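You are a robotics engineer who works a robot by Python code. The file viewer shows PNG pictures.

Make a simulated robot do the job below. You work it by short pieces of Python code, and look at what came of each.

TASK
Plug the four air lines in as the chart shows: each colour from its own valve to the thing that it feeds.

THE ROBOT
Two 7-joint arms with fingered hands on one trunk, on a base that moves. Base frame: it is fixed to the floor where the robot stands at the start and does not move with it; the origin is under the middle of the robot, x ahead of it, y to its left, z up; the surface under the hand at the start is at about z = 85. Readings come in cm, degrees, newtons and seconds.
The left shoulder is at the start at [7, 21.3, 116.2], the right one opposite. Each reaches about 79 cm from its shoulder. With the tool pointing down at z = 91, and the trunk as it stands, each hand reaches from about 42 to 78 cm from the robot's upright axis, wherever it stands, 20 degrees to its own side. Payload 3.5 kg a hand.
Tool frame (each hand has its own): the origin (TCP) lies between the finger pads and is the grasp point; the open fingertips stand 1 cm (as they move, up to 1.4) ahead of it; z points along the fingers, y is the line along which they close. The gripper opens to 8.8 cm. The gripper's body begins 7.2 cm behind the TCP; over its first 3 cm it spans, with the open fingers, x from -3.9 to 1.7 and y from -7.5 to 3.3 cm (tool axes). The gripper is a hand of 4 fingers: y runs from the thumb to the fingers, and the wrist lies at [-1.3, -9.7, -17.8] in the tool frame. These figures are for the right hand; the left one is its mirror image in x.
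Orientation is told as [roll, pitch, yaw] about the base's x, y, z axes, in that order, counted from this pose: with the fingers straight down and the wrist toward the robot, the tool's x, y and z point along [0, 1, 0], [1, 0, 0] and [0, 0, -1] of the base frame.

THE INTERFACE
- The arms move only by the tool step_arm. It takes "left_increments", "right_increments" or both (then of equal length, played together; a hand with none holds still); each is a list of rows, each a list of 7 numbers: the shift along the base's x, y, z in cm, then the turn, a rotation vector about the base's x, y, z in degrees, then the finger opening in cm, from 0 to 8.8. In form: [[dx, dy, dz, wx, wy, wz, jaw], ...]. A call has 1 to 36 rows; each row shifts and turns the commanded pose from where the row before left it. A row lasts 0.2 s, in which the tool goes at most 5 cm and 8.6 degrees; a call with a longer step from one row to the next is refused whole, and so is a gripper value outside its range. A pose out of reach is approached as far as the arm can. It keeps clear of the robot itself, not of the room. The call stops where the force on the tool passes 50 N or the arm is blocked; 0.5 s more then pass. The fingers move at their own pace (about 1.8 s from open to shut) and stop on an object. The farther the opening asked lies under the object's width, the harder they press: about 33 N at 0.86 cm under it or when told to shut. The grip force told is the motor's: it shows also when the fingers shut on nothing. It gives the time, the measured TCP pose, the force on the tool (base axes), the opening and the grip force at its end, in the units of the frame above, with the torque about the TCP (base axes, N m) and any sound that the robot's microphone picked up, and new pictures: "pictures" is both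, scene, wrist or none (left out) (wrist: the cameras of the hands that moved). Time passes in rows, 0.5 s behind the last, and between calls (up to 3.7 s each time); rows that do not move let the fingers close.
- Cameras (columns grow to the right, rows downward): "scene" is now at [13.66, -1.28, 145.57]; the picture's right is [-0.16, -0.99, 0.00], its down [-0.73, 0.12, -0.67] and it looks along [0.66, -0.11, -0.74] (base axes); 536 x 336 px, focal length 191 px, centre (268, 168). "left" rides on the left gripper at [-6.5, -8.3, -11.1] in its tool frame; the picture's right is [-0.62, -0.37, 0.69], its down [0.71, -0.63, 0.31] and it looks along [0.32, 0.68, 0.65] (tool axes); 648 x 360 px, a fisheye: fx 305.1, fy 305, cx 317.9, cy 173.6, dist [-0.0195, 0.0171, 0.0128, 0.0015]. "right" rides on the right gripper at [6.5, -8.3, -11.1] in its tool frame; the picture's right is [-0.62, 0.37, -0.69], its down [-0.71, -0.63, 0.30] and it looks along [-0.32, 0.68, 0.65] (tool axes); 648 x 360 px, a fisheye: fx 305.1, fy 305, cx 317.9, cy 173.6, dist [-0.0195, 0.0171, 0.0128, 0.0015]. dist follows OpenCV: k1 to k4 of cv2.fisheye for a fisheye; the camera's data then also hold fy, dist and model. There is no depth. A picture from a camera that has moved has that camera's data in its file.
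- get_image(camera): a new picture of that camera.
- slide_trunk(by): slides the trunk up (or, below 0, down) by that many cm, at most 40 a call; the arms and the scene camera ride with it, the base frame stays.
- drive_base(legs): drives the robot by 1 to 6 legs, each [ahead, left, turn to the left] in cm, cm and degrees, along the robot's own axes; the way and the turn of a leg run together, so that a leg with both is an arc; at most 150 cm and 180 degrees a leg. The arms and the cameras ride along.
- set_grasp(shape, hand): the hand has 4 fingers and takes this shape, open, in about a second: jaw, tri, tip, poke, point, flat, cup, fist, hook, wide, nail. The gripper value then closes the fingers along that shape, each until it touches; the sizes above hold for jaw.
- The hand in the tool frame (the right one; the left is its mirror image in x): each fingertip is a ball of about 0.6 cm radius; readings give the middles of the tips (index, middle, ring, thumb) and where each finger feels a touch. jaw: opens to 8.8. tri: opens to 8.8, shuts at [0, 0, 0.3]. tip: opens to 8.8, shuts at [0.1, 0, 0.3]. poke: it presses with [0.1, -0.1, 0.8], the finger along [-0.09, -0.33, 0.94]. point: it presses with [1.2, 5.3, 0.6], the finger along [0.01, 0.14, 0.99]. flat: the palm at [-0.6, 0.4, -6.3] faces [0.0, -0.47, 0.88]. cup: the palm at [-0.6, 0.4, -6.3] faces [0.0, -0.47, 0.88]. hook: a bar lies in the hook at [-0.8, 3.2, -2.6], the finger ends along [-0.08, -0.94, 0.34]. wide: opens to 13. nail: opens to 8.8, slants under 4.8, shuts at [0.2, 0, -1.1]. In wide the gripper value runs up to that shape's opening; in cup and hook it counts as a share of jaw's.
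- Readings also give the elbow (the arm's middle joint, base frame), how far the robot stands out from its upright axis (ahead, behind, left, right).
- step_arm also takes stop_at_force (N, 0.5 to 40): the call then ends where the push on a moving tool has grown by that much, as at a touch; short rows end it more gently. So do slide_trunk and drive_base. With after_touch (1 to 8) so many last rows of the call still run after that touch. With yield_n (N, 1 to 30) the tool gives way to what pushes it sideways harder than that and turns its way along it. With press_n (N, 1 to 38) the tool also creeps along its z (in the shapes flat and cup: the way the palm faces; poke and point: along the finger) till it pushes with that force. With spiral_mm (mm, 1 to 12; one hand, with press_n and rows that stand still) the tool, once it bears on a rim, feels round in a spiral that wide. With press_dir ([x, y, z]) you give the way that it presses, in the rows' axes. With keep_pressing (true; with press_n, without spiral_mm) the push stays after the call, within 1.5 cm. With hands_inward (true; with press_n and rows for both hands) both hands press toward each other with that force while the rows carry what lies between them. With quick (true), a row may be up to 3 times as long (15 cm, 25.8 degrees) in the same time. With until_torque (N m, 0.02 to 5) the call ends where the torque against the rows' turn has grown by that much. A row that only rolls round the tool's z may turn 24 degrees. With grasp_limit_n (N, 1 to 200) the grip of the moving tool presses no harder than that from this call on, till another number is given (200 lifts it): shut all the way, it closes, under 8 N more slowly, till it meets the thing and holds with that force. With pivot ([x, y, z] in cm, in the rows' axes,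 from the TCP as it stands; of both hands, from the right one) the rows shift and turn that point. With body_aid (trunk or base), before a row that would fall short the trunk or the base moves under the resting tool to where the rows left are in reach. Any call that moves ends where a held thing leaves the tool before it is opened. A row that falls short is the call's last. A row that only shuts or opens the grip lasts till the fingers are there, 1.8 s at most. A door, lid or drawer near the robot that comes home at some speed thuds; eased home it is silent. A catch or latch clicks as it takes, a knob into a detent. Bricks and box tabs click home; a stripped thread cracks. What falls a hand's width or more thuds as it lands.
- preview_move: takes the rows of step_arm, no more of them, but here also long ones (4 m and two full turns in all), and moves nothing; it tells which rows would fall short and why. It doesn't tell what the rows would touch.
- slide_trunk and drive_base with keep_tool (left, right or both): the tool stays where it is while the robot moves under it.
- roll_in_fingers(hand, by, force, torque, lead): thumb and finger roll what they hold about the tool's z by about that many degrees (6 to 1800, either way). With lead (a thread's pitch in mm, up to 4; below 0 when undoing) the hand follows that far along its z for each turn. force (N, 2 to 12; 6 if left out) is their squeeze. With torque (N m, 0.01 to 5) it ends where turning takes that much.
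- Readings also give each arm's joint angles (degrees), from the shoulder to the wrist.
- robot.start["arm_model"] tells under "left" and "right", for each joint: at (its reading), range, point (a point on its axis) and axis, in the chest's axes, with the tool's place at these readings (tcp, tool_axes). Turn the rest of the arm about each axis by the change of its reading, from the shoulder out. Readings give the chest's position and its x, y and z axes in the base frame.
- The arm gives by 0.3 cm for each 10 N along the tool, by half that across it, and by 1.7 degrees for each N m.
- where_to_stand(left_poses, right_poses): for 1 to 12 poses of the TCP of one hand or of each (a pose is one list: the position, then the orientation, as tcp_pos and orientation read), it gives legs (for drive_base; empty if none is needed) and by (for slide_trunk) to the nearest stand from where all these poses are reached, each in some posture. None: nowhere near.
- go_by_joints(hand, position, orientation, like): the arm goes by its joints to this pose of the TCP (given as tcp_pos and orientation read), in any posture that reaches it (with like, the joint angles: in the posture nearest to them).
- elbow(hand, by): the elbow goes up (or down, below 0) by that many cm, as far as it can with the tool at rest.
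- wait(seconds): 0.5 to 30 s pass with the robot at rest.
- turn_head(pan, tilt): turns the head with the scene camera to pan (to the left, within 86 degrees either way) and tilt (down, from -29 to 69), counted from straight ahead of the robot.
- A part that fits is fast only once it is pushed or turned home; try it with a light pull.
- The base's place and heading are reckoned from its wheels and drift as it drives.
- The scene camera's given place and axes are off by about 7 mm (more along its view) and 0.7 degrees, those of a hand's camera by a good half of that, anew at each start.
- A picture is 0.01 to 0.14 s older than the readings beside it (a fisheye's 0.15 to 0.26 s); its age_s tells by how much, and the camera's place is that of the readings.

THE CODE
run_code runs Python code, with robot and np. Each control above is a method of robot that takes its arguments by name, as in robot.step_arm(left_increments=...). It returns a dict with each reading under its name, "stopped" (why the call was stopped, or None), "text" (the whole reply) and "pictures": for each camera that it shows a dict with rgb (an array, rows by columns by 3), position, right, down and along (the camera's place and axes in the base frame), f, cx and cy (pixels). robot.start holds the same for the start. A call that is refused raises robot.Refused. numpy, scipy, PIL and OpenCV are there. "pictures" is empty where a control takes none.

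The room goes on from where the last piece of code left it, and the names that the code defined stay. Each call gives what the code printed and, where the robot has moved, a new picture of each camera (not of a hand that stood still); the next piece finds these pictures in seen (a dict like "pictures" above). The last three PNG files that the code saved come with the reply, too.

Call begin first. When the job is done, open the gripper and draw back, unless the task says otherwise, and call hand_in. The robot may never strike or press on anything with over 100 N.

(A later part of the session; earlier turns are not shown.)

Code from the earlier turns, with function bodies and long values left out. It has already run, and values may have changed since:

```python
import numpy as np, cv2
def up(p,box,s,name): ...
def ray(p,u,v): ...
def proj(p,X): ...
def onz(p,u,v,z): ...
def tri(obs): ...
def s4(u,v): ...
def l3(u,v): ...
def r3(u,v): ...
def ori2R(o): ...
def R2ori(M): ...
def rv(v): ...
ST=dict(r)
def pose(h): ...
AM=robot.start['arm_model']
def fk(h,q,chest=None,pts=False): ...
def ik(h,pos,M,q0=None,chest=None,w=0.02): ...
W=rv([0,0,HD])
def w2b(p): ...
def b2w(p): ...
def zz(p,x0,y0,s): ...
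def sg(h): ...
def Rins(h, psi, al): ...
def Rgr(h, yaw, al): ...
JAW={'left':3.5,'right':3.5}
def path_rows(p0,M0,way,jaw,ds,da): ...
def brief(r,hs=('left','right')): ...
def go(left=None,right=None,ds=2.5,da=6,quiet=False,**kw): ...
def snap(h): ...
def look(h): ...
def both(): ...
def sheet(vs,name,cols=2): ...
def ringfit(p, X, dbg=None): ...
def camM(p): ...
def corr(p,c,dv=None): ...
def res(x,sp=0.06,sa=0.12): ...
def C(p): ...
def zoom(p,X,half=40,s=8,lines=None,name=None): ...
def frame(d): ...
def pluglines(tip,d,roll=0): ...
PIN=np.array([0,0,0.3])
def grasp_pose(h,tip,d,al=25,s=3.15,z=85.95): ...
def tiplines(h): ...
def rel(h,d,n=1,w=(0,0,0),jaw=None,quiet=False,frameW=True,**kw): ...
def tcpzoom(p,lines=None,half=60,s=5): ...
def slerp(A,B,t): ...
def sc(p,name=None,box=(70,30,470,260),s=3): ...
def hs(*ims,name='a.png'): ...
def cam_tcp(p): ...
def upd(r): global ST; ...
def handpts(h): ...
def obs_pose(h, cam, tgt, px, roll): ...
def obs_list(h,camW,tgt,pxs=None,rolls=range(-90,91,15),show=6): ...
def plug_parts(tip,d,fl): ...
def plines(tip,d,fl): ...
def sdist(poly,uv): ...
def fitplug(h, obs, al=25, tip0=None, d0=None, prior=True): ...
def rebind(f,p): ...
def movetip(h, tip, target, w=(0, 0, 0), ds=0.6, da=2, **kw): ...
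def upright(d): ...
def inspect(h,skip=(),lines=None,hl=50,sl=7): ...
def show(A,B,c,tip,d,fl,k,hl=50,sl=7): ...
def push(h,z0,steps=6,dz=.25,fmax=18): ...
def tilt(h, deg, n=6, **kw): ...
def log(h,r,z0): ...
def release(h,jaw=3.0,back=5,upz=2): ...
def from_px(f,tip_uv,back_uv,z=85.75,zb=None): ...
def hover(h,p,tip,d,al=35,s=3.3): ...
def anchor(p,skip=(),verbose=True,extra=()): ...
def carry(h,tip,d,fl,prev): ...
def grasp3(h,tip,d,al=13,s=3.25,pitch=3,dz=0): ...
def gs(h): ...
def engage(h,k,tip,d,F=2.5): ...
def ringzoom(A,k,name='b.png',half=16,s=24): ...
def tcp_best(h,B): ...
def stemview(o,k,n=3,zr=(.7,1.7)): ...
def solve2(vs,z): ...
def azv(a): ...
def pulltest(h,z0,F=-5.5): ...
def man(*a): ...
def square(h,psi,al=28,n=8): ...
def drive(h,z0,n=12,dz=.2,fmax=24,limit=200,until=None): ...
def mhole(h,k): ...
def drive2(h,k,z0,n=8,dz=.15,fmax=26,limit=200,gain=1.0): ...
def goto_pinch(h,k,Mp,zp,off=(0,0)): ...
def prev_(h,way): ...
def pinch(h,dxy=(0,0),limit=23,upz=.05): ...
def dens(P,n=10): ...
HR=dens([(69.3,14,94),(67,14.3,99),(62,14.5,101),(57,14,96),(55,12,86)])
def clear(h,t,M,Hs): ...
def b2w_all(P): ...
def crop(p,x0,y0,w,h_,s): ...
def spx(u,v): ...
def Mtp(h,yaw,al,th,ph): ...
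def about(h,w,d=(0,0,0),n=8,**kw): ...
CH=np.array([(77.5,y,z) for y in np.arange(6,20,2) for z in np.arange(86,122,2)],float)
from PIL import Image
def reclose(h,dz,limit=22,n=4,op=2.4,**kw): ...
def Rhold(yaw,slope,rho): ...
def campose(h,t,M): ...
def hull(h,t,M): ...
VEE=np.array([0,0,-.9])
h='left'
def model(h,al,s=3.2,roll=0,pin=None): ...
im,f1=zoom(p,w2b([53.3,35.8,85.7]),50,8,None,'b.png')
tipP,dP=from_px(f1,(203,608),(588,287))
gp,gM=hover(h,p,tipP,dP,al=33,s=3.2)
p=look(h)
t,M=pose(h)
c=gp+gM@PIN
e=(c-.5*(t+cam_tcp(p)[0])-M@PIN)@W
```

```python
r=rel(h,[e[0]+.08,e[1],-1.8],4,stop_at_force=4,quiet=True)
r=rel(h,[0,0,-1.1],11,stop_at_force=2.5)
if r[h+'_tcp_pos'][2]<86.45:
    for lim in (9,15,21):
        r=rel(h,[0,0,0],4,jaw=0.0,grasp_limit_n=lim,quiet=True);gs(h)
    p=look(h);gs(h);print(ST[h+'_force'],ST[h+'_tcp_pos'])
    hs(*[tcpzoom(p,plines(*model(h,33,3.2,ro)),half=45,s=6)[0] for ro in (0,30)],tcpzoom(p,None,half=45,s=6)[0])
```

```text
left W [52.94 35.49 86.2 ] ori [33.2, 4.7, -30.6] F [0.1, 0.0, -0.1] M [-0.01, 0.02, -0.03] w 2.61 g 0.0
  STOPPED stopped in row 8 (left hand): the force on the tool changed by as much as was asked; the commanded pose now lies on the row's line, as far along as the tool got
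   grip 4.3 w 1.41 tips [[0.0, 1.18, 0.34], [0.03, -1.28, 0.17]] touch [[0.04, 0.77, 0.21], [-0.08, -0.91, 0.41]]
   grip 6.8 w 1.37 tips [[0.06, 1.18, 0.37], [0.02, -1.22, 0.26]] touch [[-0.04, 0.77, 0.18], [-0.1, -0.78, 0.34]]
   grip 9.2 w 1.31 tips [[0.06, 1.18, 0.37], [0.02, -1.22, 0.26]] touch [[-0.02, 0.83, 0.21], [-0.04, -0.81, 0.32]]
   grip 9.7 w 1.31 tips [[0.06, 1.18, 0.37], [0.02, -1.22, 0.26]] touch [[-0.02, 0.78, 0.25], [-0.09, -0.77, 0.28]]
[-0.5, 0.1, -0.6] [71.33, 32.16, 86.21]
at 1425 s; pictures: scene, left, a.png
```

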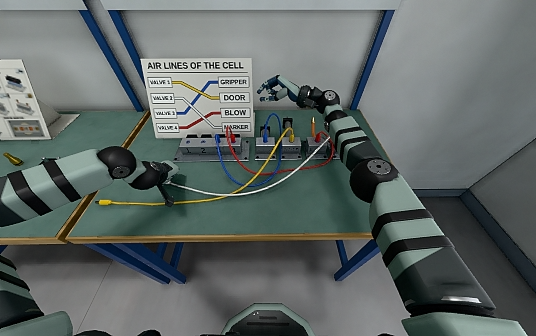

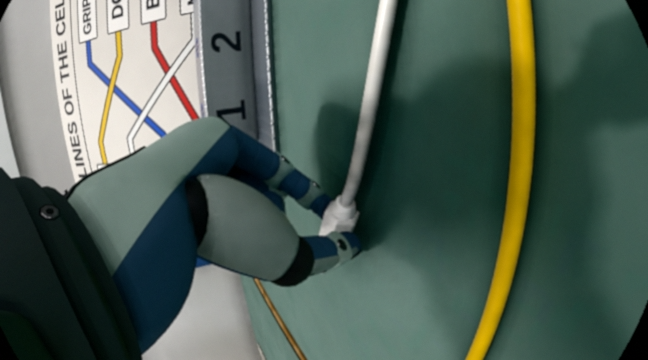

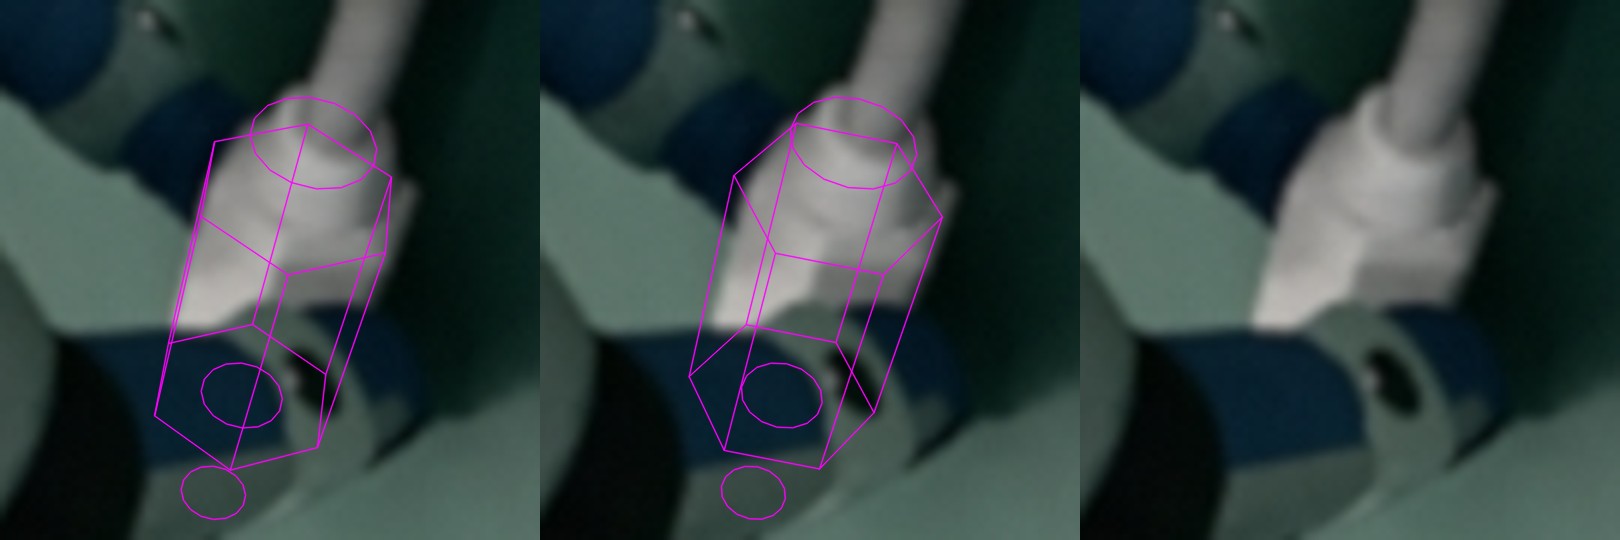

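```python
rel(h,[0,0,.15],2,quiet=True);gs(h)
for lim in (26,31,38):
    r=rel(h,[0,0,0],2,quiet=True,grasp_limit_n=lim);gs(h)
    f=ST[h+'_fingertips']
    if f[0][1]-f[3][1]<2.2 or abs(f[0][0]-f[3][0])>.25: break
r=rel(h,[0,0,0],2,quiet=True,grasp_limit_n=24);gs(h)
p=look(h);gs(h)
hs(*[tcpzoom(p,plines(*model(h,33,3.2,ro)),half=45,s=6)[0] for ro in (0,30)],tcpzoom(p,None,half=45,s=6)[0])
```

```text
grip 9.5 w 1.31 tips [[0.06, 1.18, 0.37], [0.02, -1.22, 0.26]] touch [[-0.04, 0.79, 0.19], [-0.07, -0.77, 0.31]]
   grip 11.6 w 1.18 tips [[-0.17, 1.08, 0.27], [-0.06, -1.05, 0.1]] touch [[-0.06, 0.81, 0.36], [-0.09, -0.69, 0.36]]
   grip 11.3 w 1.18 tips [[0.04, 1.07, 0.31], [-0.06, -1.05, 0.1]] touch [[-0.05, 0.76, 0.17], [-0.05, -0.8, 0.25]]
   grip 10.4 w 1.08 tips [[-0.12, 1.07, 0.4], [-0.09, -1.2, 0.21]] touch [[-0.18, 0.81, 0.31], [-0.23, -0.77, 0.19]]
at 1427 s; pictures: scene, a.png
```

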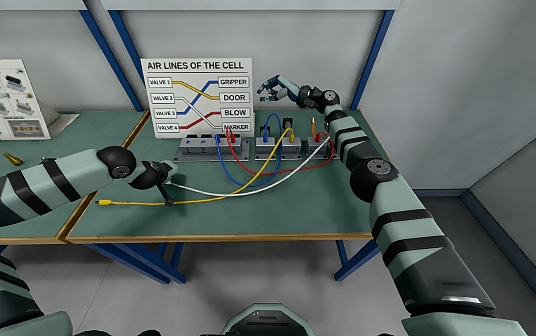

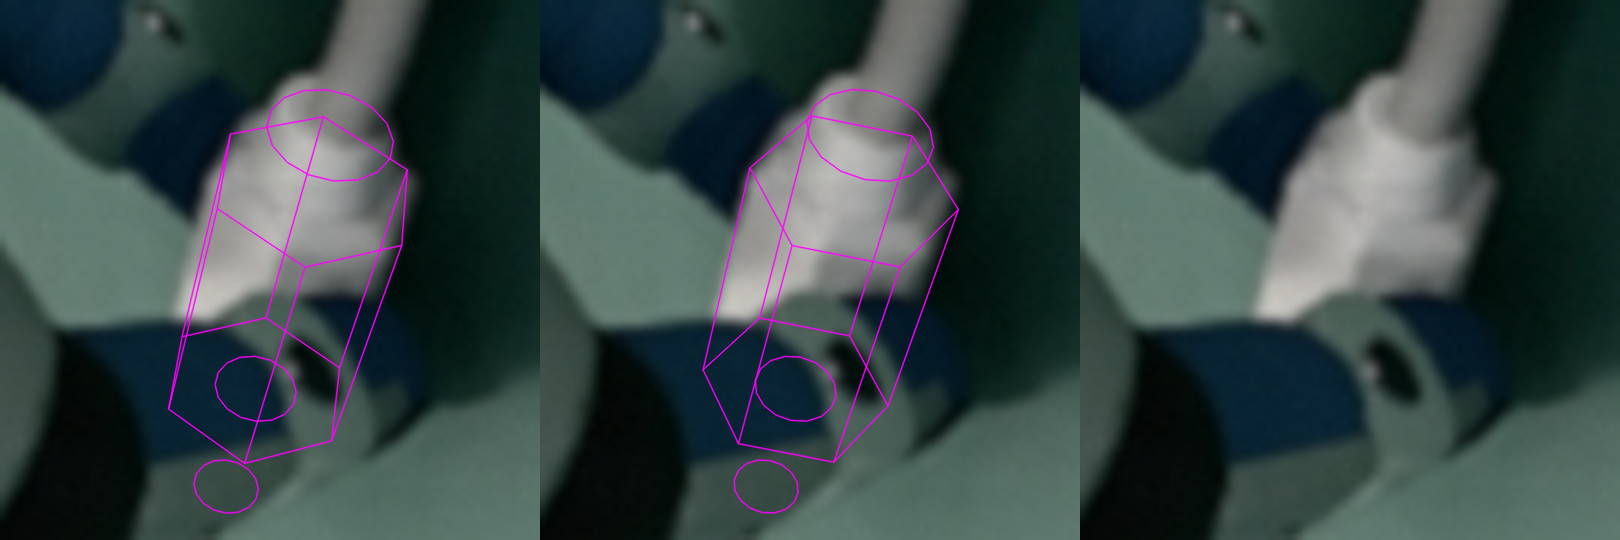

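```python
def margin(h,q):
    rg=np.array(AM[h]['range']); return round(float(np.minimum(q-rg[:,0],rg[:,1]-q).min()))
for P in ([62,31,98],[66,29,99]):
  for yaw,th,ph in ((-20,50,15),(-15,55,15),(-20,60,25)):
    ML=Mtp('left',yaw,30,th,ph); tL=w2b(P)-ML@PIN; q,e=ik('left',tL,ML)
    PL=hull('left',tL,ML)
    Hc=w2b(P)+W@rv([0,0,yaw])@np.array([0,-10.6,4.5])
    print(P,yaw,th,ph,'L',q.round(),round(e,2),'H',b2w(Hc).round(1))
    for yr,sl,rho in ((20,0,40),(30,5,40),(30,5,25)):
        M=Rhold(yr,sl,rho); t=Hc-M@VEE; q,e=ik('right',t,M)
        print('     R',yr,sl,rho,q.round(),round(e,2),clear('right',t,M,[PL,HR,CH]))
```

```text
[62, 31, 98] -20 50 15 L [117.  59.  64.  80.  38. -18. -60.] 0.0 H [ 58.4  21.  102.5]
     R 20 0 40 [ 93.  -8.  94.  76.  35.  60. -61.] 0.0 [8.1, 6.2, 16.7]
     R 30 5 40 [ 99.  -4.  86.  79.  29.  48. -65.] 0.0 [7.6, 6.3, 16.5]
     R 30 5 25 [107. -12.  88.  65.  49.  30. -52.] 0.0 [7.6, 6.3, 15.4]
[62, 31, 98] -15 55 15 L [116.  60.  66.  81.  37. -16. -54.] 0.0 H [ 59.3  20.8 102.5]
     R 20 0 40 [ 95.  -8.  92.  74.  35.  57. -59.] 0.0 [8.7, 5.6, 15.8]
     R 30 5 40 [ 99.  -4.  85.  78.  28.  46. -65.] 0.0 [8.3, 5.7, 15.6]
     R 30 5 25 [106. -12.  88.  63.  48.  29. -54.] 0.0 [8.3, 5.8, 14.5]
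[62, 31, 98] -20 60 25 L [112.  66.  68.  86.  30. -13. -49.] 0.0 H [ 58.4  21.  102.5]
     R 20 0 40 [ 93.  -8.  94.  76.  35.  60. -61.] 0.0 [9.0, 6.2, 16.7]
     R 30 5 40 [ 99.  -4.  86.  79.  29.  48. -65.] 0.0 [8.5, 6.3, 16.5]
     R 30 5 25 [107. -12.  88.  65.  49.  30. -52.] 0.0 [8.5, 6.3, 15.4]
[66, 29, 99] -20 50 15 L [116.  49.  61.  69.  34. -23. -57.] 0.0 H [ 62.4  19.  103.5]
     R 20 0 40 [ 97.  -6.  90.  70.  32.  51. -61.] 0.0 [8.1, 4.1, 12.6]
     R 30 5 40 [100.  -2.  84.  73.  25.  40. -67.] 0.0 [7.6, 3.6, 12.5]
     R 30 5 25 [107. -11.  86.  57.  45.  23. -59.] 0.0 [7.6, 3.6, 11.4]
[66, 29, 99] -15 55 15 L [115.  51.  63.  70.  34. -20. -50.] 0.0 H [ 63.3  18.8 103.5]
     R 20 0 40 [100.  -7.  86.  68.  32.  48. -58.] 0.0 [8.7, 3.7, 11.7]
     R 30 5 40 [101.  -3.  82.  71.  24.  38. -67.] 0.0 [8.3, 3.2, 11.6]
     R 30 5 25 [106. -11.  86.  54.  44.  22. -61.] 0.0 [8.3, 3.0, 10.5]
[66, 29, 99] -20 60 25 L [112.  56.  66.  76.  27. -16. -46.] 0.0 H [ 62.4  19.  103.5]
     R 20 0 40 [ 97.  -6.  90.  70.  32.  51. -61.] 0.0 [9.0, 4.1, 12.6]
     R 30 5 40 [100.  -2.  84.  73.  25.  40. -67.] 0.0 [8.5, 3.6, 12.5]
     R 30 5 25 [107. -11.  86.  57.  45.  23. -59.] 0.0 [8.5, 3.6, 11.4]
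at 1427 s; pictures: none, as the robot has not moved
```

```python
JAW['right']=4.0
MR0=Rhold(30,5,40)
way=[(w2b([66,4,114]),slerp(pose('right')[1],MR0,.4)),(w2b([57,15,113]),MR0)]
s_=prev_('right',way);print(s_)
if s_.startswith('every'):
    go(right=way,ds=1.5,da=4,stop_at_force=5);gs('left')
    t,M=pose('left')
    go(left=[(t+[0,0,3],M),(w2b([57,33,94]),Mtp('left',-20,33,8,8))],ds=.8,da=2,stop_at_force=5);gs('left')
    hs(tcpzoom(look('left'),None,half=45,s=6)[0])
```

```text
every row is in reach
  right W [ 56.67  15.09 113.01] ori [-6.9, -40.0, 25.1] F [-0.1, 0.6, -0.2] M [0.01, -0.01, 0.01] w 3.87 g 0.1
   left_touch [[-0.03, 0.72, 0.34], None, None, [-0.07, -0.76, 0.27]]
   grip 11.0 w 1.14 tips [[-0.08, 1.01, 0.32], [-0.05, -1.24, 0.17]] touch [[-0.03, 0.72, 0.34], [-0.07, -0.76, 0.27]]
  left W [56.73 32.91 94.16] ori [24.9, -7.8, -28.3] F [-0.3, 0.8, -0.5] M [0.01, 0.02, 0.03] w 1.14 g 10.8
   left_touch [[-0.02, 0.81, 0.38], None, None, [-0.07, -0.8, 0.3]]
   grip 10.8 w 1.14 tips [[-0.08, 1.01, 0.32], [-0.05, -1.24, 0.17]] touch [[-0.02, 0.81, 0.38], [-0.07, -0.8, 0.3]]
at 1441 s; pictures: scene, right, left, a.png
```

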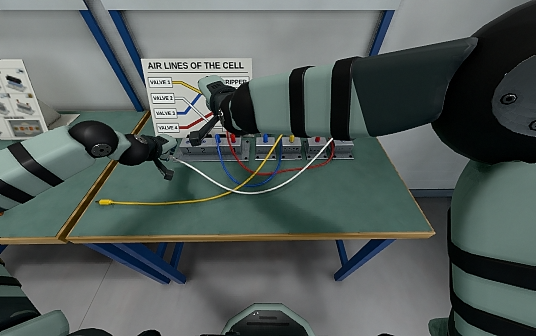

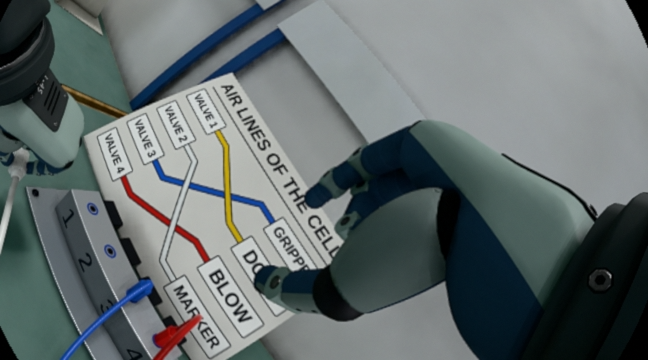

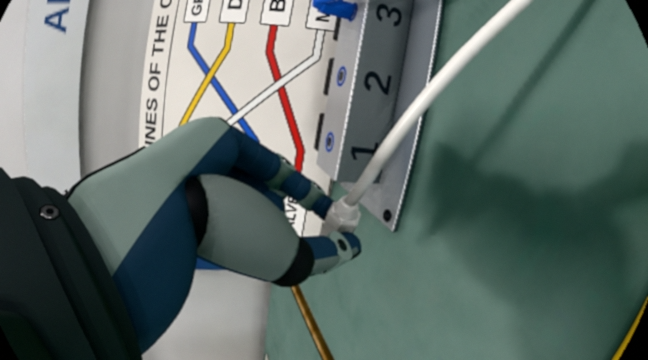

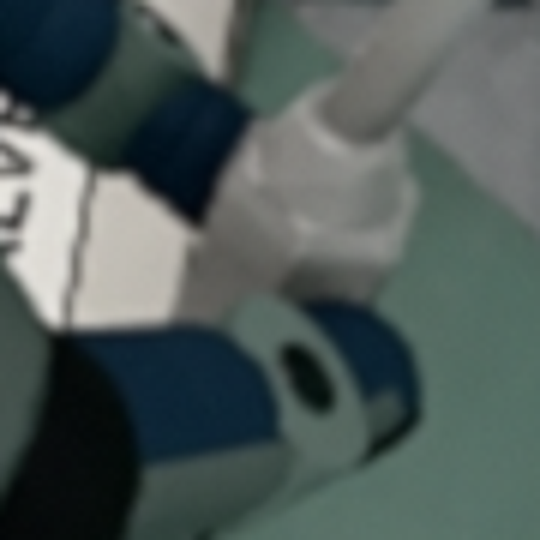

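```python
def lpose(P,yaw,al,th,ph):
    M=Mtp('left',yaw,al,th,ph); return (w2b(P)-M@PIN,M)
def inhand(p,als=(10,25),s=3.15):
    return [tcpzoom(p,plines(*model('left',a_,s,0)),half=42,s=6)[0] for a_ in als]
go(left=[lpose([60,32,96.5],-20,33,22,15),lpose([62,31,98],-20,33,42,18)],ds=.6,da=2,stop_at_force=5);gs('left')
pl=look('left');pr=snap('right')
hs(*inhand(pl,(5,20)),tcpzoom(pl,None,half=42,s=6)[0])
```

```text
left W [62.01 31.12 98.18] ori [-10.5, -13.1, -17.1] F [0.4, 0.8, 0.1] M [0.01, 0.0, -0.03] w 1.14 g 11.1
   left_touch [[-0.09, 0.66, 0.19], None, None, [-0.08, -0.75, 0.32]]
   grip 11.1 w 1.14 tips [[-0.08, 1.01, 0.32], [-0.05, -1.24, 0.17]] touch [[-0.09, 0.66, 0.19], [-0.08, -0.75, 0.32]]
at 1446 s; pictures: scene, left, a.png
```

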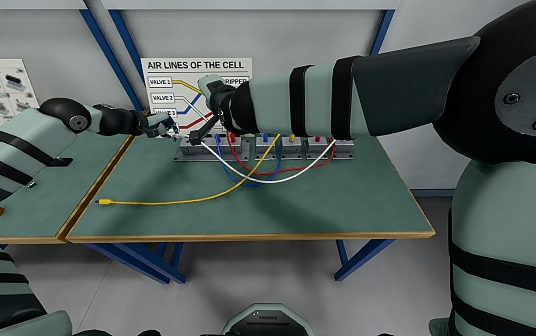

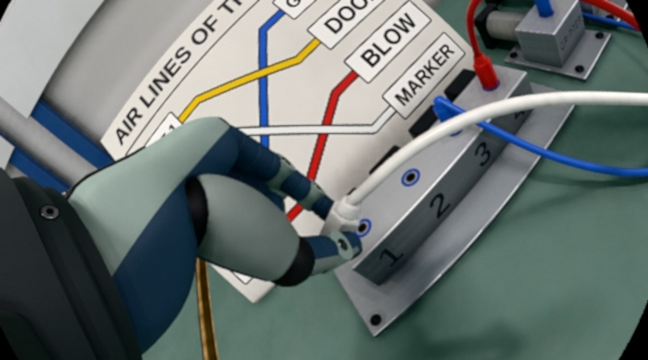

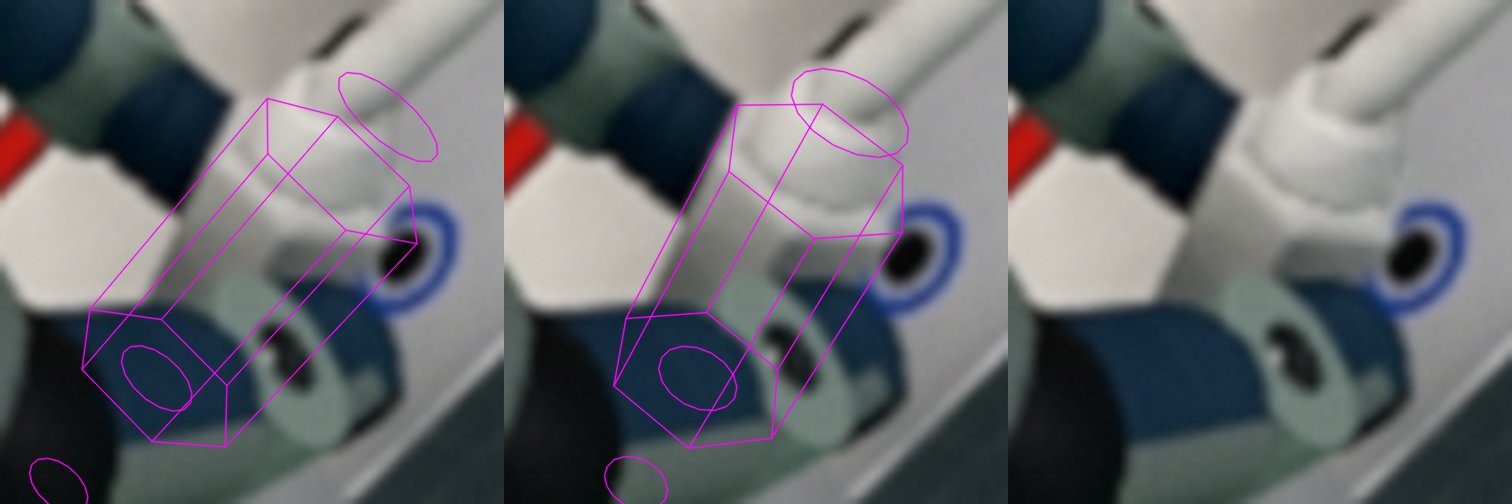

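```python
pl=look('left');pr=snap('right')
Image.fromarray(crop(pl,324,0,324,270,4)).save('a.png')
Image.fromarray(crop(pr,0,60,324,300,4)).save('b.png')
```

```text
at 1446 s; pictures: scene, a.png, b.png
```

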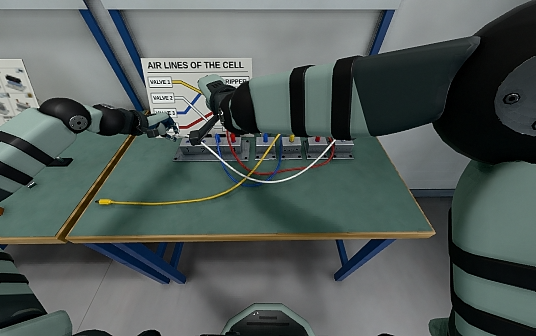

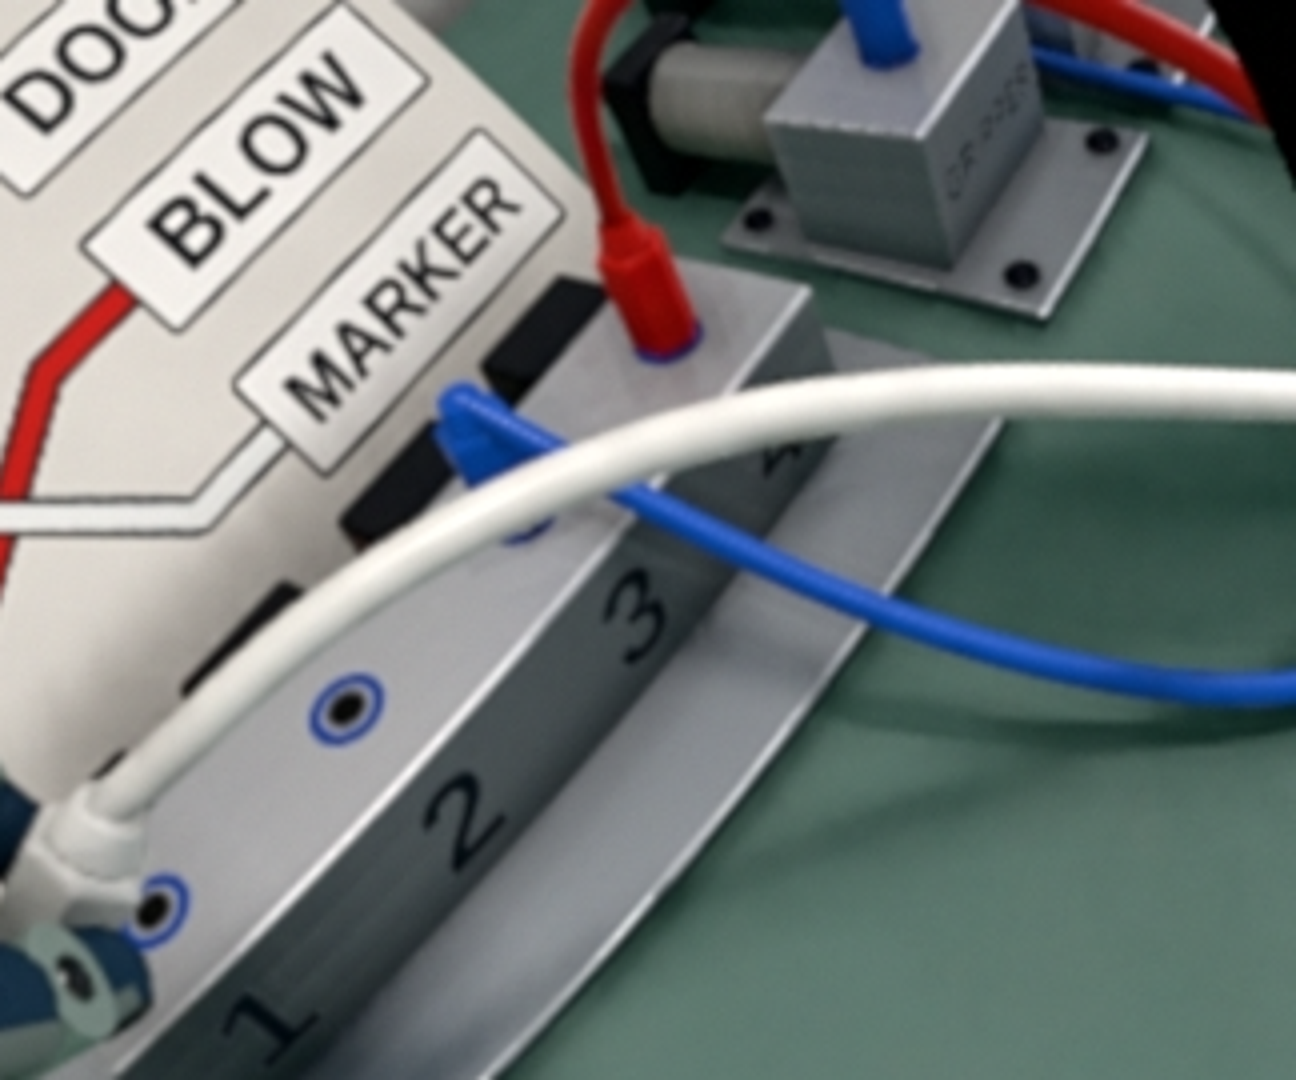

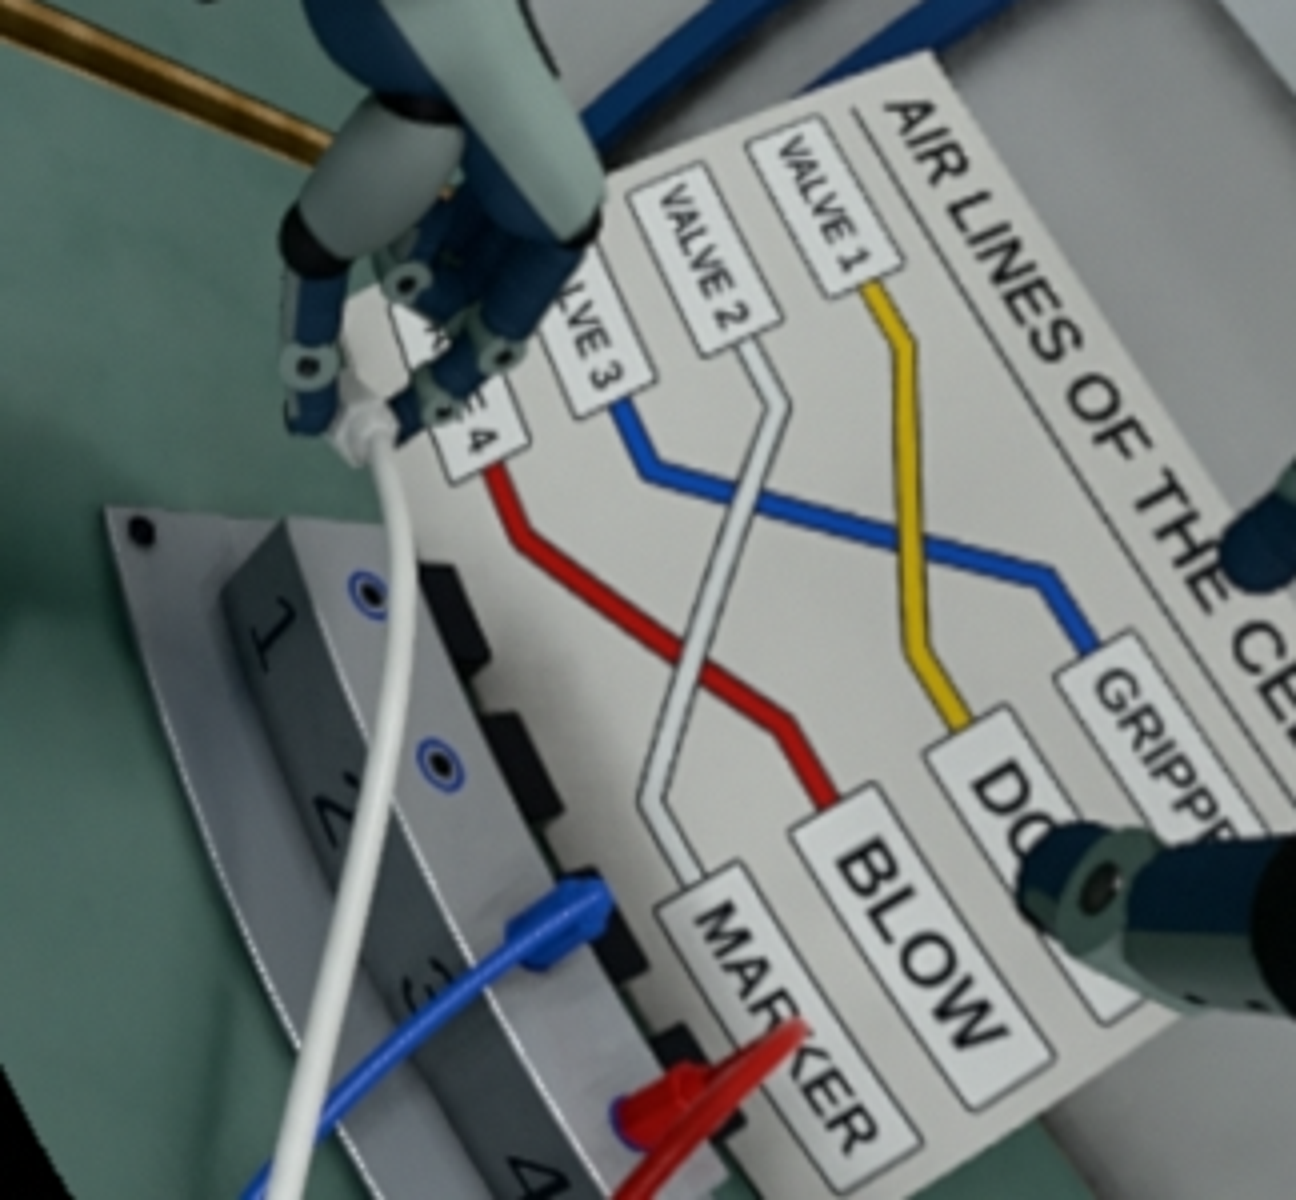

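```python
from scipy.interpolate import splprep,splev
def spl(P,n=300):
    P=np.array(P,float); tck,_=splprep(P.T,s=0,k=min(3,len(P)-1)); return np.array(splev(np.linspace(0,1,n),tck)).T
def hose3(pA,A_,pB,B_,n=12):
    a=C(pA);b=C(pB); SA=spl(A_,n);SB=spl(B_,400); out=[]
    RB=np.array([ray(b,*uv)[1] for uv in SB]); ob=b['position']
    for uv in SA:
        oa,da=ray(a,*uv); nn=np.cross(da,RB); dist=np.abs(nn@(ob-oa))/np.linalg.norm(nn,axis=1)
        i=np.argmin(dist); s=np.linalg.lstsq(np.stack([da,-RB[i]],1),ob-oa,rcond=None)[0]
        out.append(np.r_[b2w(oa+da*s[0]),dist[i]])
    return np.array(out)
LA=np.array([(115,795),(250,668),(400,562),(600,462),(800,410),(1000,390),(1290,396)])/4+[324,0]-.375
RB_=np.array([(378,440),(398,510),(403,600),(392,720),(365,860),(325,1020),(288,1195)])/4+[0,60]-.375
Hs=hose3(pl,LA,pr,RB_);print(Hs.round(2)); print(np.r_[0,np.cumsum(np.linalg.norm(np.diff(Hs[:,:3],axis=0),axis=1))].round(1))
```

```text
[[61.98 29.46 98.61  0.08]
 [60.43 28.11 99.89  0.  ]
 [60.72 26.84 99.46  0.  ]
 [60.32 25.63 99.47  0.  ]
 [59.83 24.46 99.43  0.01]
 [59.29 23.31 99.26  0.  ]
 [58.74 22.11 98.86  0.01]
 [58.14 20.86 98.29  0.  ]
 [57.41 19.58 97.63  0.  ]
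 [56.58 18.25 96.88  0.  ]
 [55.68 16.76 95.92  0.  ]
 [54.53 15.6  95.27  0.34]]
[ 0.   2.4  3.8  5.1  6.3  7.6  9.  10.5 12.1 13.8 15.8 17.6]
at 1446 s; pictures: none, as the robot has not moved
```

```python
go(left=[lpose([61,33,101],-2,33,50,6)],ds=.4,da=1.5,stop_at_force=5);gs('left')
pl=look('left');pr=snap('right')
hs(*inhand(pl,(5,20)),tcpzoom(pl,None,half=42,s=6)[0],name='c.png')
Image.fromarray(crop(pl,324,0,324,270,4)).save('a.png')
Image.fromarray(crop(pr,0,60,324,300,4)).save('b.png')
```

```text
left W [ 61.24  33.04 101.44] ori [-16.7, -3.7, -7.1] F [-0.4, -0.2, 0.3] M [0.01, 0.03, 0.0] w 1.14 g 10.8
   left_touch [[0.0, 0.72, 0.32], None, None, [0.07, -0.75, 0.27]]
   grip 10.8 w 1.14 tips [[-0.08, 1.01, 0.32], [-0.05, -1.24, 0.17]] touch [[0.0, 0.72, 0.32], [0.07, -0.75, 0.27]]
at 1449 s; pictures: scene, left, c.png, a.png, b.png
```

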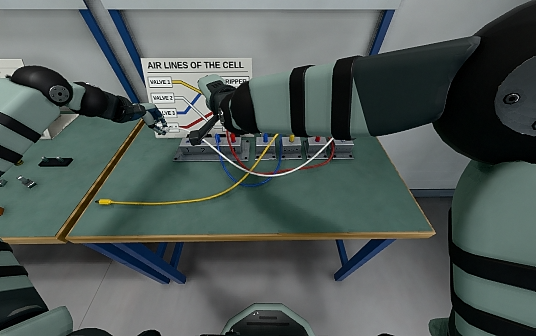

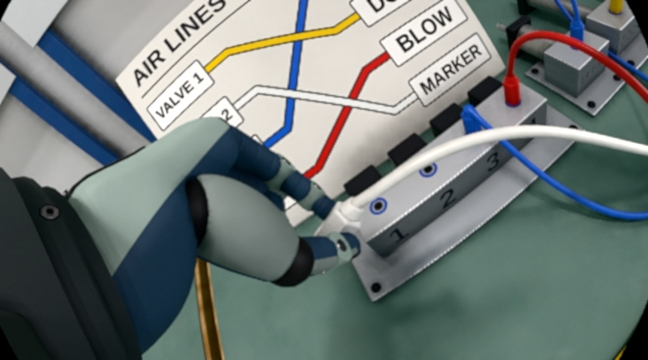

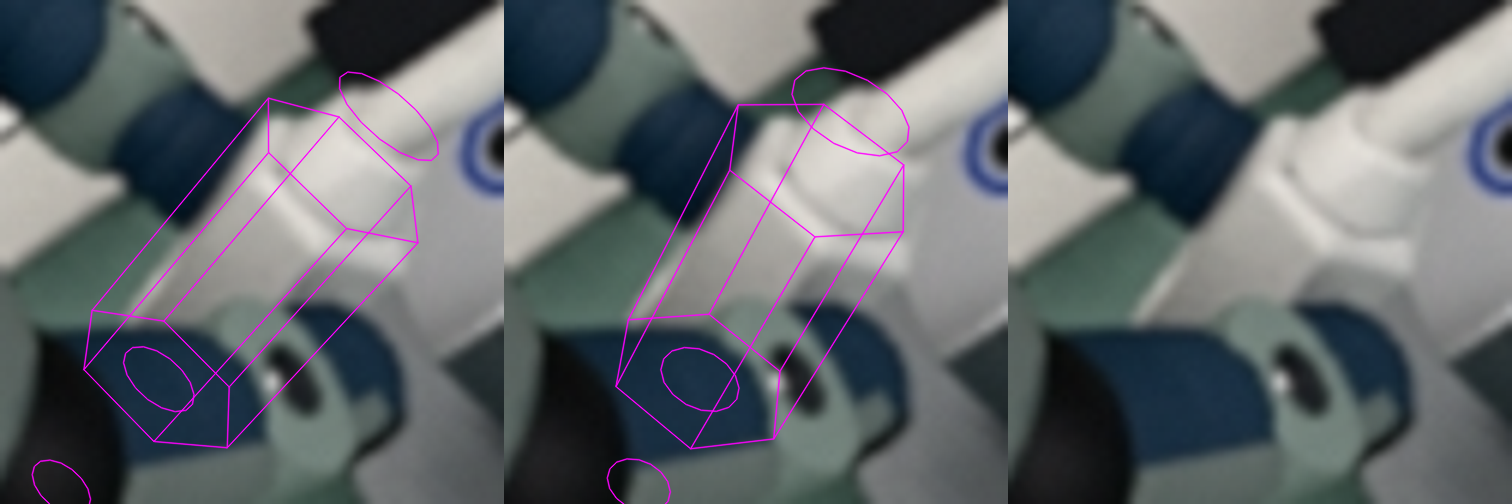

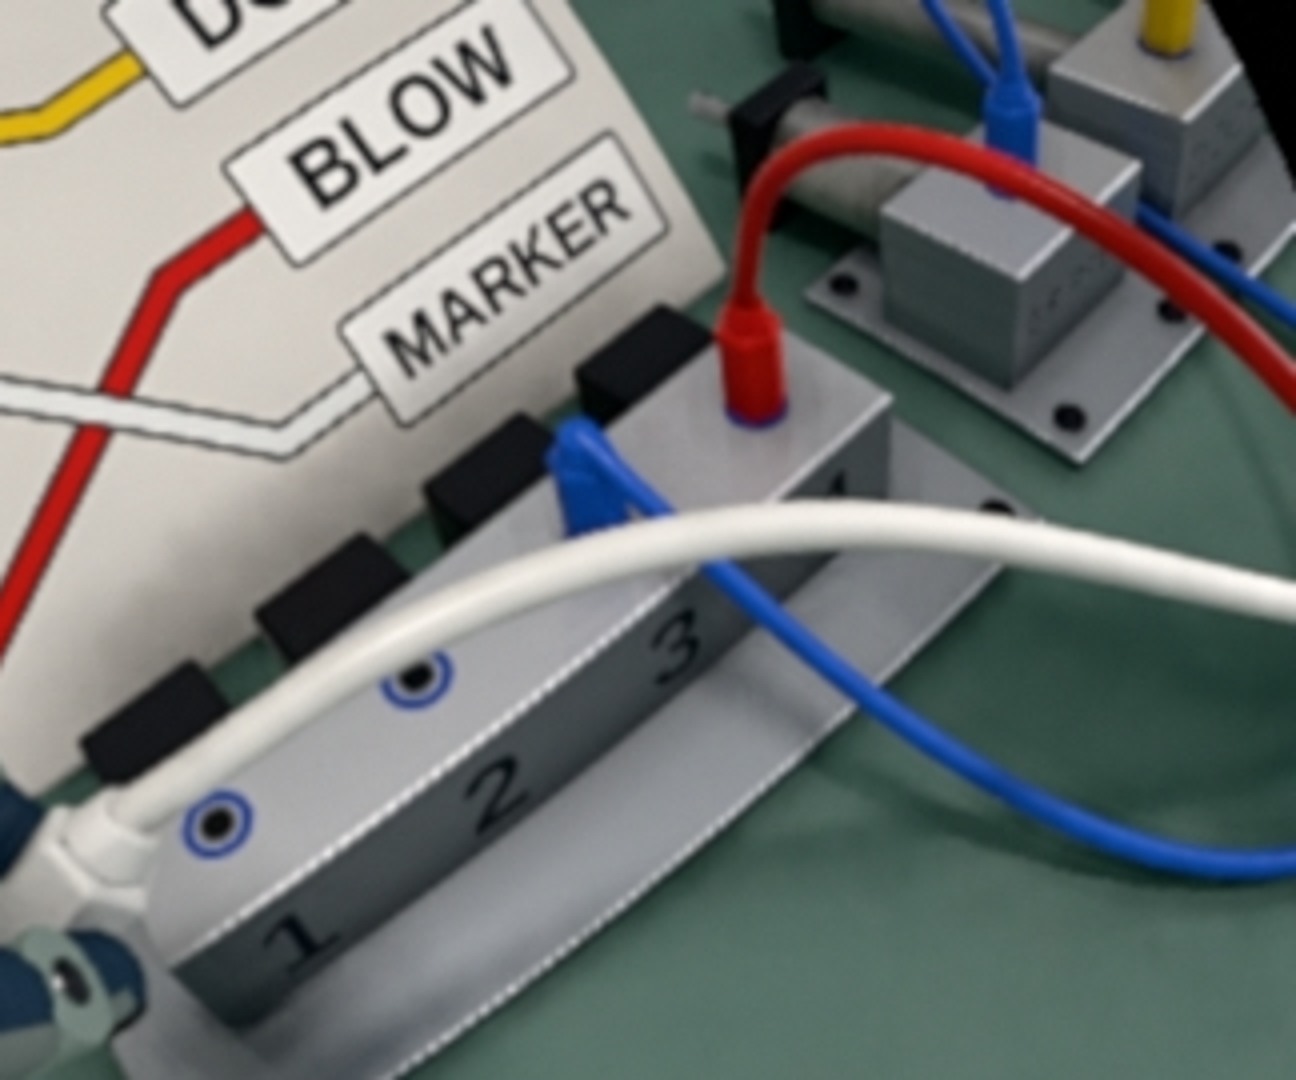

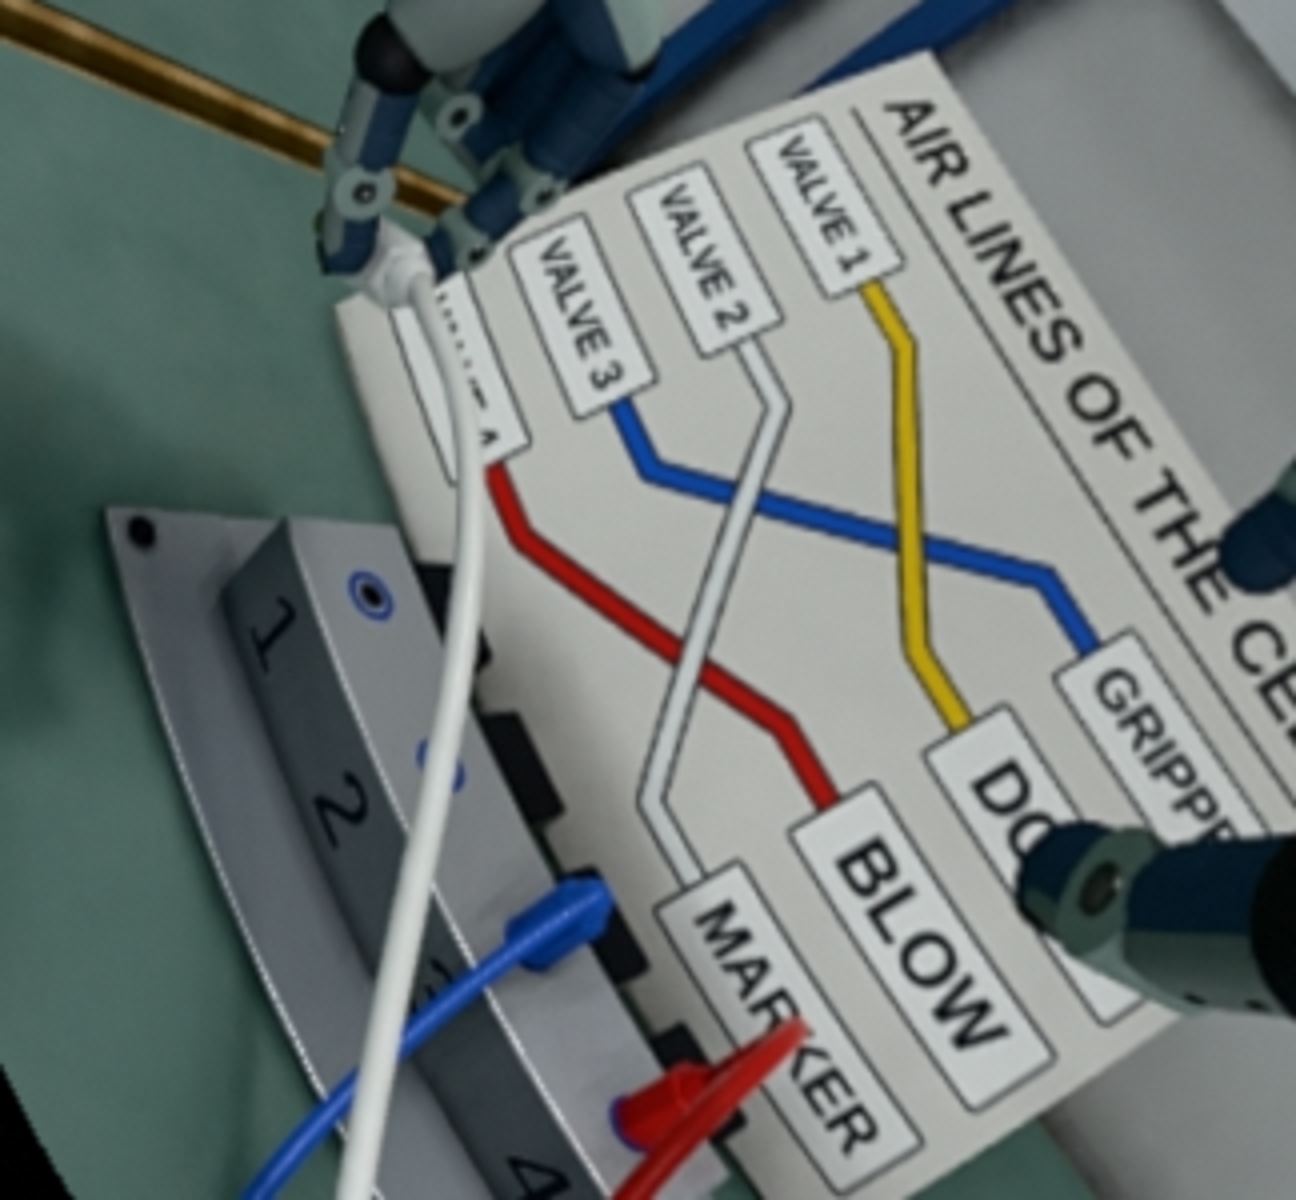

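```python
LA=np.array([(140,812),(300,700),(450,617),(620,553),(830,527),(1050,548),(1290,602)])/4+[324,0]-.375
RB_=np.array([(415,285),(455,370),(470,480),(462,620),(435,790),(393,980),(355,1195)])/4+[0,60]-.375
Hs=hose3(pl,LA,pr,RB_,n=14);print(Hs.round(2)); sl_=np.r_[0,np.cumsum(np.linalg.norm(np.diff(Hs[:,:3],axis=0),axis=1))];print(sl_.round(1))
PL=hull('left',*pose('left'))
i=int(np.argmin(np.abs(sl_-10.3)));Hc=Hs[i,:3];u=Hs[i-1,:3]-Hs[i+1,:3];u/=np.linalg.norm(u);print(Hc,u)
for yr,sl,rho in ((0,-20,50),(10,-20,50),(10,-20,35),(20,-15,50),(10,-10,60)):
    M=Rhold(yr,sl,rho); t=w2b(Hc)-M@[0,0,-1.3]; q,e=ik('right',t,M)
    print('R',yr,sl,rho,'u_tool',((W@u)@M).round(2),q.round(),round(e,2),clear('right',t,M,[PL,HR,CH]),clear('right',t-M[:,2]*6,M,[PL,HR,CH]))
```

```text
[[ 61.17  31.32 101.7    0.02]
 [ 60.91  30.18 102.09   0.01]
 [ 73.59  27.98  85.98   0.  ]
 [ 60.45  28.06 102.5    0.  ]
 [ 63.06  26.03  98.79   0.  ]
 [ 60.34  25.79 101.94   0.02]
 [ 59.33  25.11 102.73   0.03]
 [ 57.74  25.08 104.33   0.  ]
 [ 58.96  22.46 101.16   0.  ]
 [ 55.65  24.98 106.06   0.  ]
 [ 57.85  19.68  99.49   0.  ]
 [ 57.04  18.26  98.64   0.01]
 [ 56.15  16.66  97.59   0.  ]
 [ 55.11  15.07  96.61   0.15]]
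[ 0.   1.2 21.8 43.  47.9 52.1 53.5 55.8 60.1 66.5 75.2 77.1 79.2 81.3]
[ 60.91  30.18 102.09] [-0.61  0.16  0.77]
R 0 -20 50 u_tool [ 0.42  0.12 -0.9 ] [ 85. -23.  86.  56.  -3.  72. -69.] 5.65 [1.9, 11.2, 17.5] [0.5, 13.1, 21.0]
R 10 -20 50 u_tool [ 0.52  0.12 -0.85] [ 85. -23.  86.  54.  -4.  63. -70.] 3.29 [1.9, 11.3, 16.7] [1.6, 12.2, 20.1]
R 10 -20 35 u_tool [ 0.52 -0.11 -0.85] [ 83. -23. 103.  52.  15.  57. -70.] 2.88 [1.9, 11.5, 15.8] [4.0, 12.3, 17.8]
R 20 -15 50 u_tool [ 0.55  0.17 -0.82] [ 84. -23.  87.  51.  -4.  52. -77.] 1.3 [1.7, 11.3, 16.3] [2.1, 12.4, 19.1]
R 10 -10 60 u_tool [ 0.4   0.33 -0.85] [ 87. -23.  75.  55. -14.  66. -79.] 4.46 [1.8, 12.2, 17.8] [1.8, 13.8, 21.8]
at 1449 s; pictures: none, as the robot has not moved
```

```python
HWn=spl([(61.17,31.32,101.7),(60.45,28.06,102.45),(59.75,25.2,102.2),(58.96,22.46,101.16),(57.85,19.68,99.55),(56.15,16.66,97.59),(54.3,12,94.3)],60)
Hc=np.array([58.75,21.9,100.85]);u=np.array([.33,.82,.47])
for yr,sl,rho in ((0,-20,50),(10,-20,50),(10,-20,35),(20,-15,50),(10,-10,60),(5,-25,35),(15,-25,35)):
    M=Rhold(yr,sl,rho); t=w2b(Hc)-M@[0,0,-1.3]; q,e=ik('right',t,M)
    print('R',yr,sl,rho,'u_tool',((W@u)@M).round(2),q.round(),round(e,2),clear('right',t,M,[PL,HR,CH]),clear('right',t-M[:,2]*6,M,[PL,HR,CH]))
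```

```text
R 0 -20 50 u_tool [0.93 0.34 0.15] [ 85. -19.  83.  65.  -4.  83. -67.] 0.0 [9.0, 4.6, 16.2] [8.3, 8.7, 20.5]
R 10 -20 50 u_tool [0.87 0.44 0.24] [ 91. -13.  81.  73.  13.  73. -48.] 0.0 [9.6, 4.2, 16.3] [9.3, 8.1, 20.2]
R 10 -20 35 u_tool [0.87 0.49 0.12] [ 94. -13.  92.  68.  43.  58. -31.] 0.01 [9.3, 3.8, 15.9] [9.4, 7.5, 18.8]
R 20 -15 50 u_tool [0.76 0.6  0.27] [ 96.  -9.  75.  77.  12.  63. -47.] 0.0 [9.6, 4.6, 16.3] [9.3, 7.8, 20.0]
R 10 -10 60 u_tool [0.82 0.52 0.24] [ 90. -17.  68.  69. -19.  78. -76.] 0.0 [8.8, 5.5, 16.6] [8.3, 8.9, 21.3]
R 5 -25 35 u_tool [0.91 0.38 0.15] [ 92. -15.  94.  67.  44.  63. -27.] 0.01 [8.6, 3.3, 16.0] [9.0, 7.3, 18.8]
R 15 -25 35 u_tool [0.84 0.51 0.2 ] [ 98.  -9.  86.  73.  36.  50. -27.] 0.01 [9.7, 3.5, 15.7] [10.8, 6.7, 18.4]
at 1449 s; pictures: none, as the robot has not moved
```

```python
MR1=Rhold(8,-15,48); tR1=w2b(Hc)-MR1@[0,0,-1.3]
t0,M0=pose('right')
way=[(w2b([54,16,110]),slerp(M0,MR1,.5)),(tR1-MR1[:,2]*5.3,MR1)]
for (a_,b_) in [((t0,M0),way[0]),(way[0],way[1])]:
    for k in (0,.33,.66,1): print(clear('right',a_[0]+(b_[0]-a_[0])*k,slerp(a_[1],b_[1],k),[PL,HR,HWn]),end=' ')
s_=prev_('right',way);print(s_)
if s_.startswith('every'):
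    JAW['right']=3.6
    go(right=way,ds=1,da=3,stop_at_force=4);gs('left')
    pl=look('left');pr=snap('right')
    hb=[np.array([w2b(x) for x in HWn])]
    hs(zoom(pr,w2b(Hc),110,3,hb)[0],zoom(pl,w2b(Hc),110,3,hb)[0])
```

```text
[12.3, 12.3, 13.3] [11.8, 11.8, 12.4] [11.3, 11.5, 11.6] [11.0, 11.3, 10.9] [11.0, 11.3, 10.9] [9.6, 9.8, 8.2] [8.9, 8.8, 5.6] [8.3, 8.0, 3.1] every row is in reach
  right W [ 55.76  20.81 103.31] ori [21.9, -45.6, -17.7] F [-0.8, 0.4, -0.2] M [-0.03, 0.0, 0.01] w 3.61 g 0.1
   left_touch [[-0.02, 0.75, 0.32], None, None, [-0.13, -0.82, 0.27]]
   grip 10.8 w 1.15 tips [[-0.08, 1.01, 0.32], [-0.05, -1.24, 0.17]] touch [[-0.02, 0.75, 0.32], [-0.13, -0.82, 0.27]]
at 1457 s; pictures: scene, right, a.png
```

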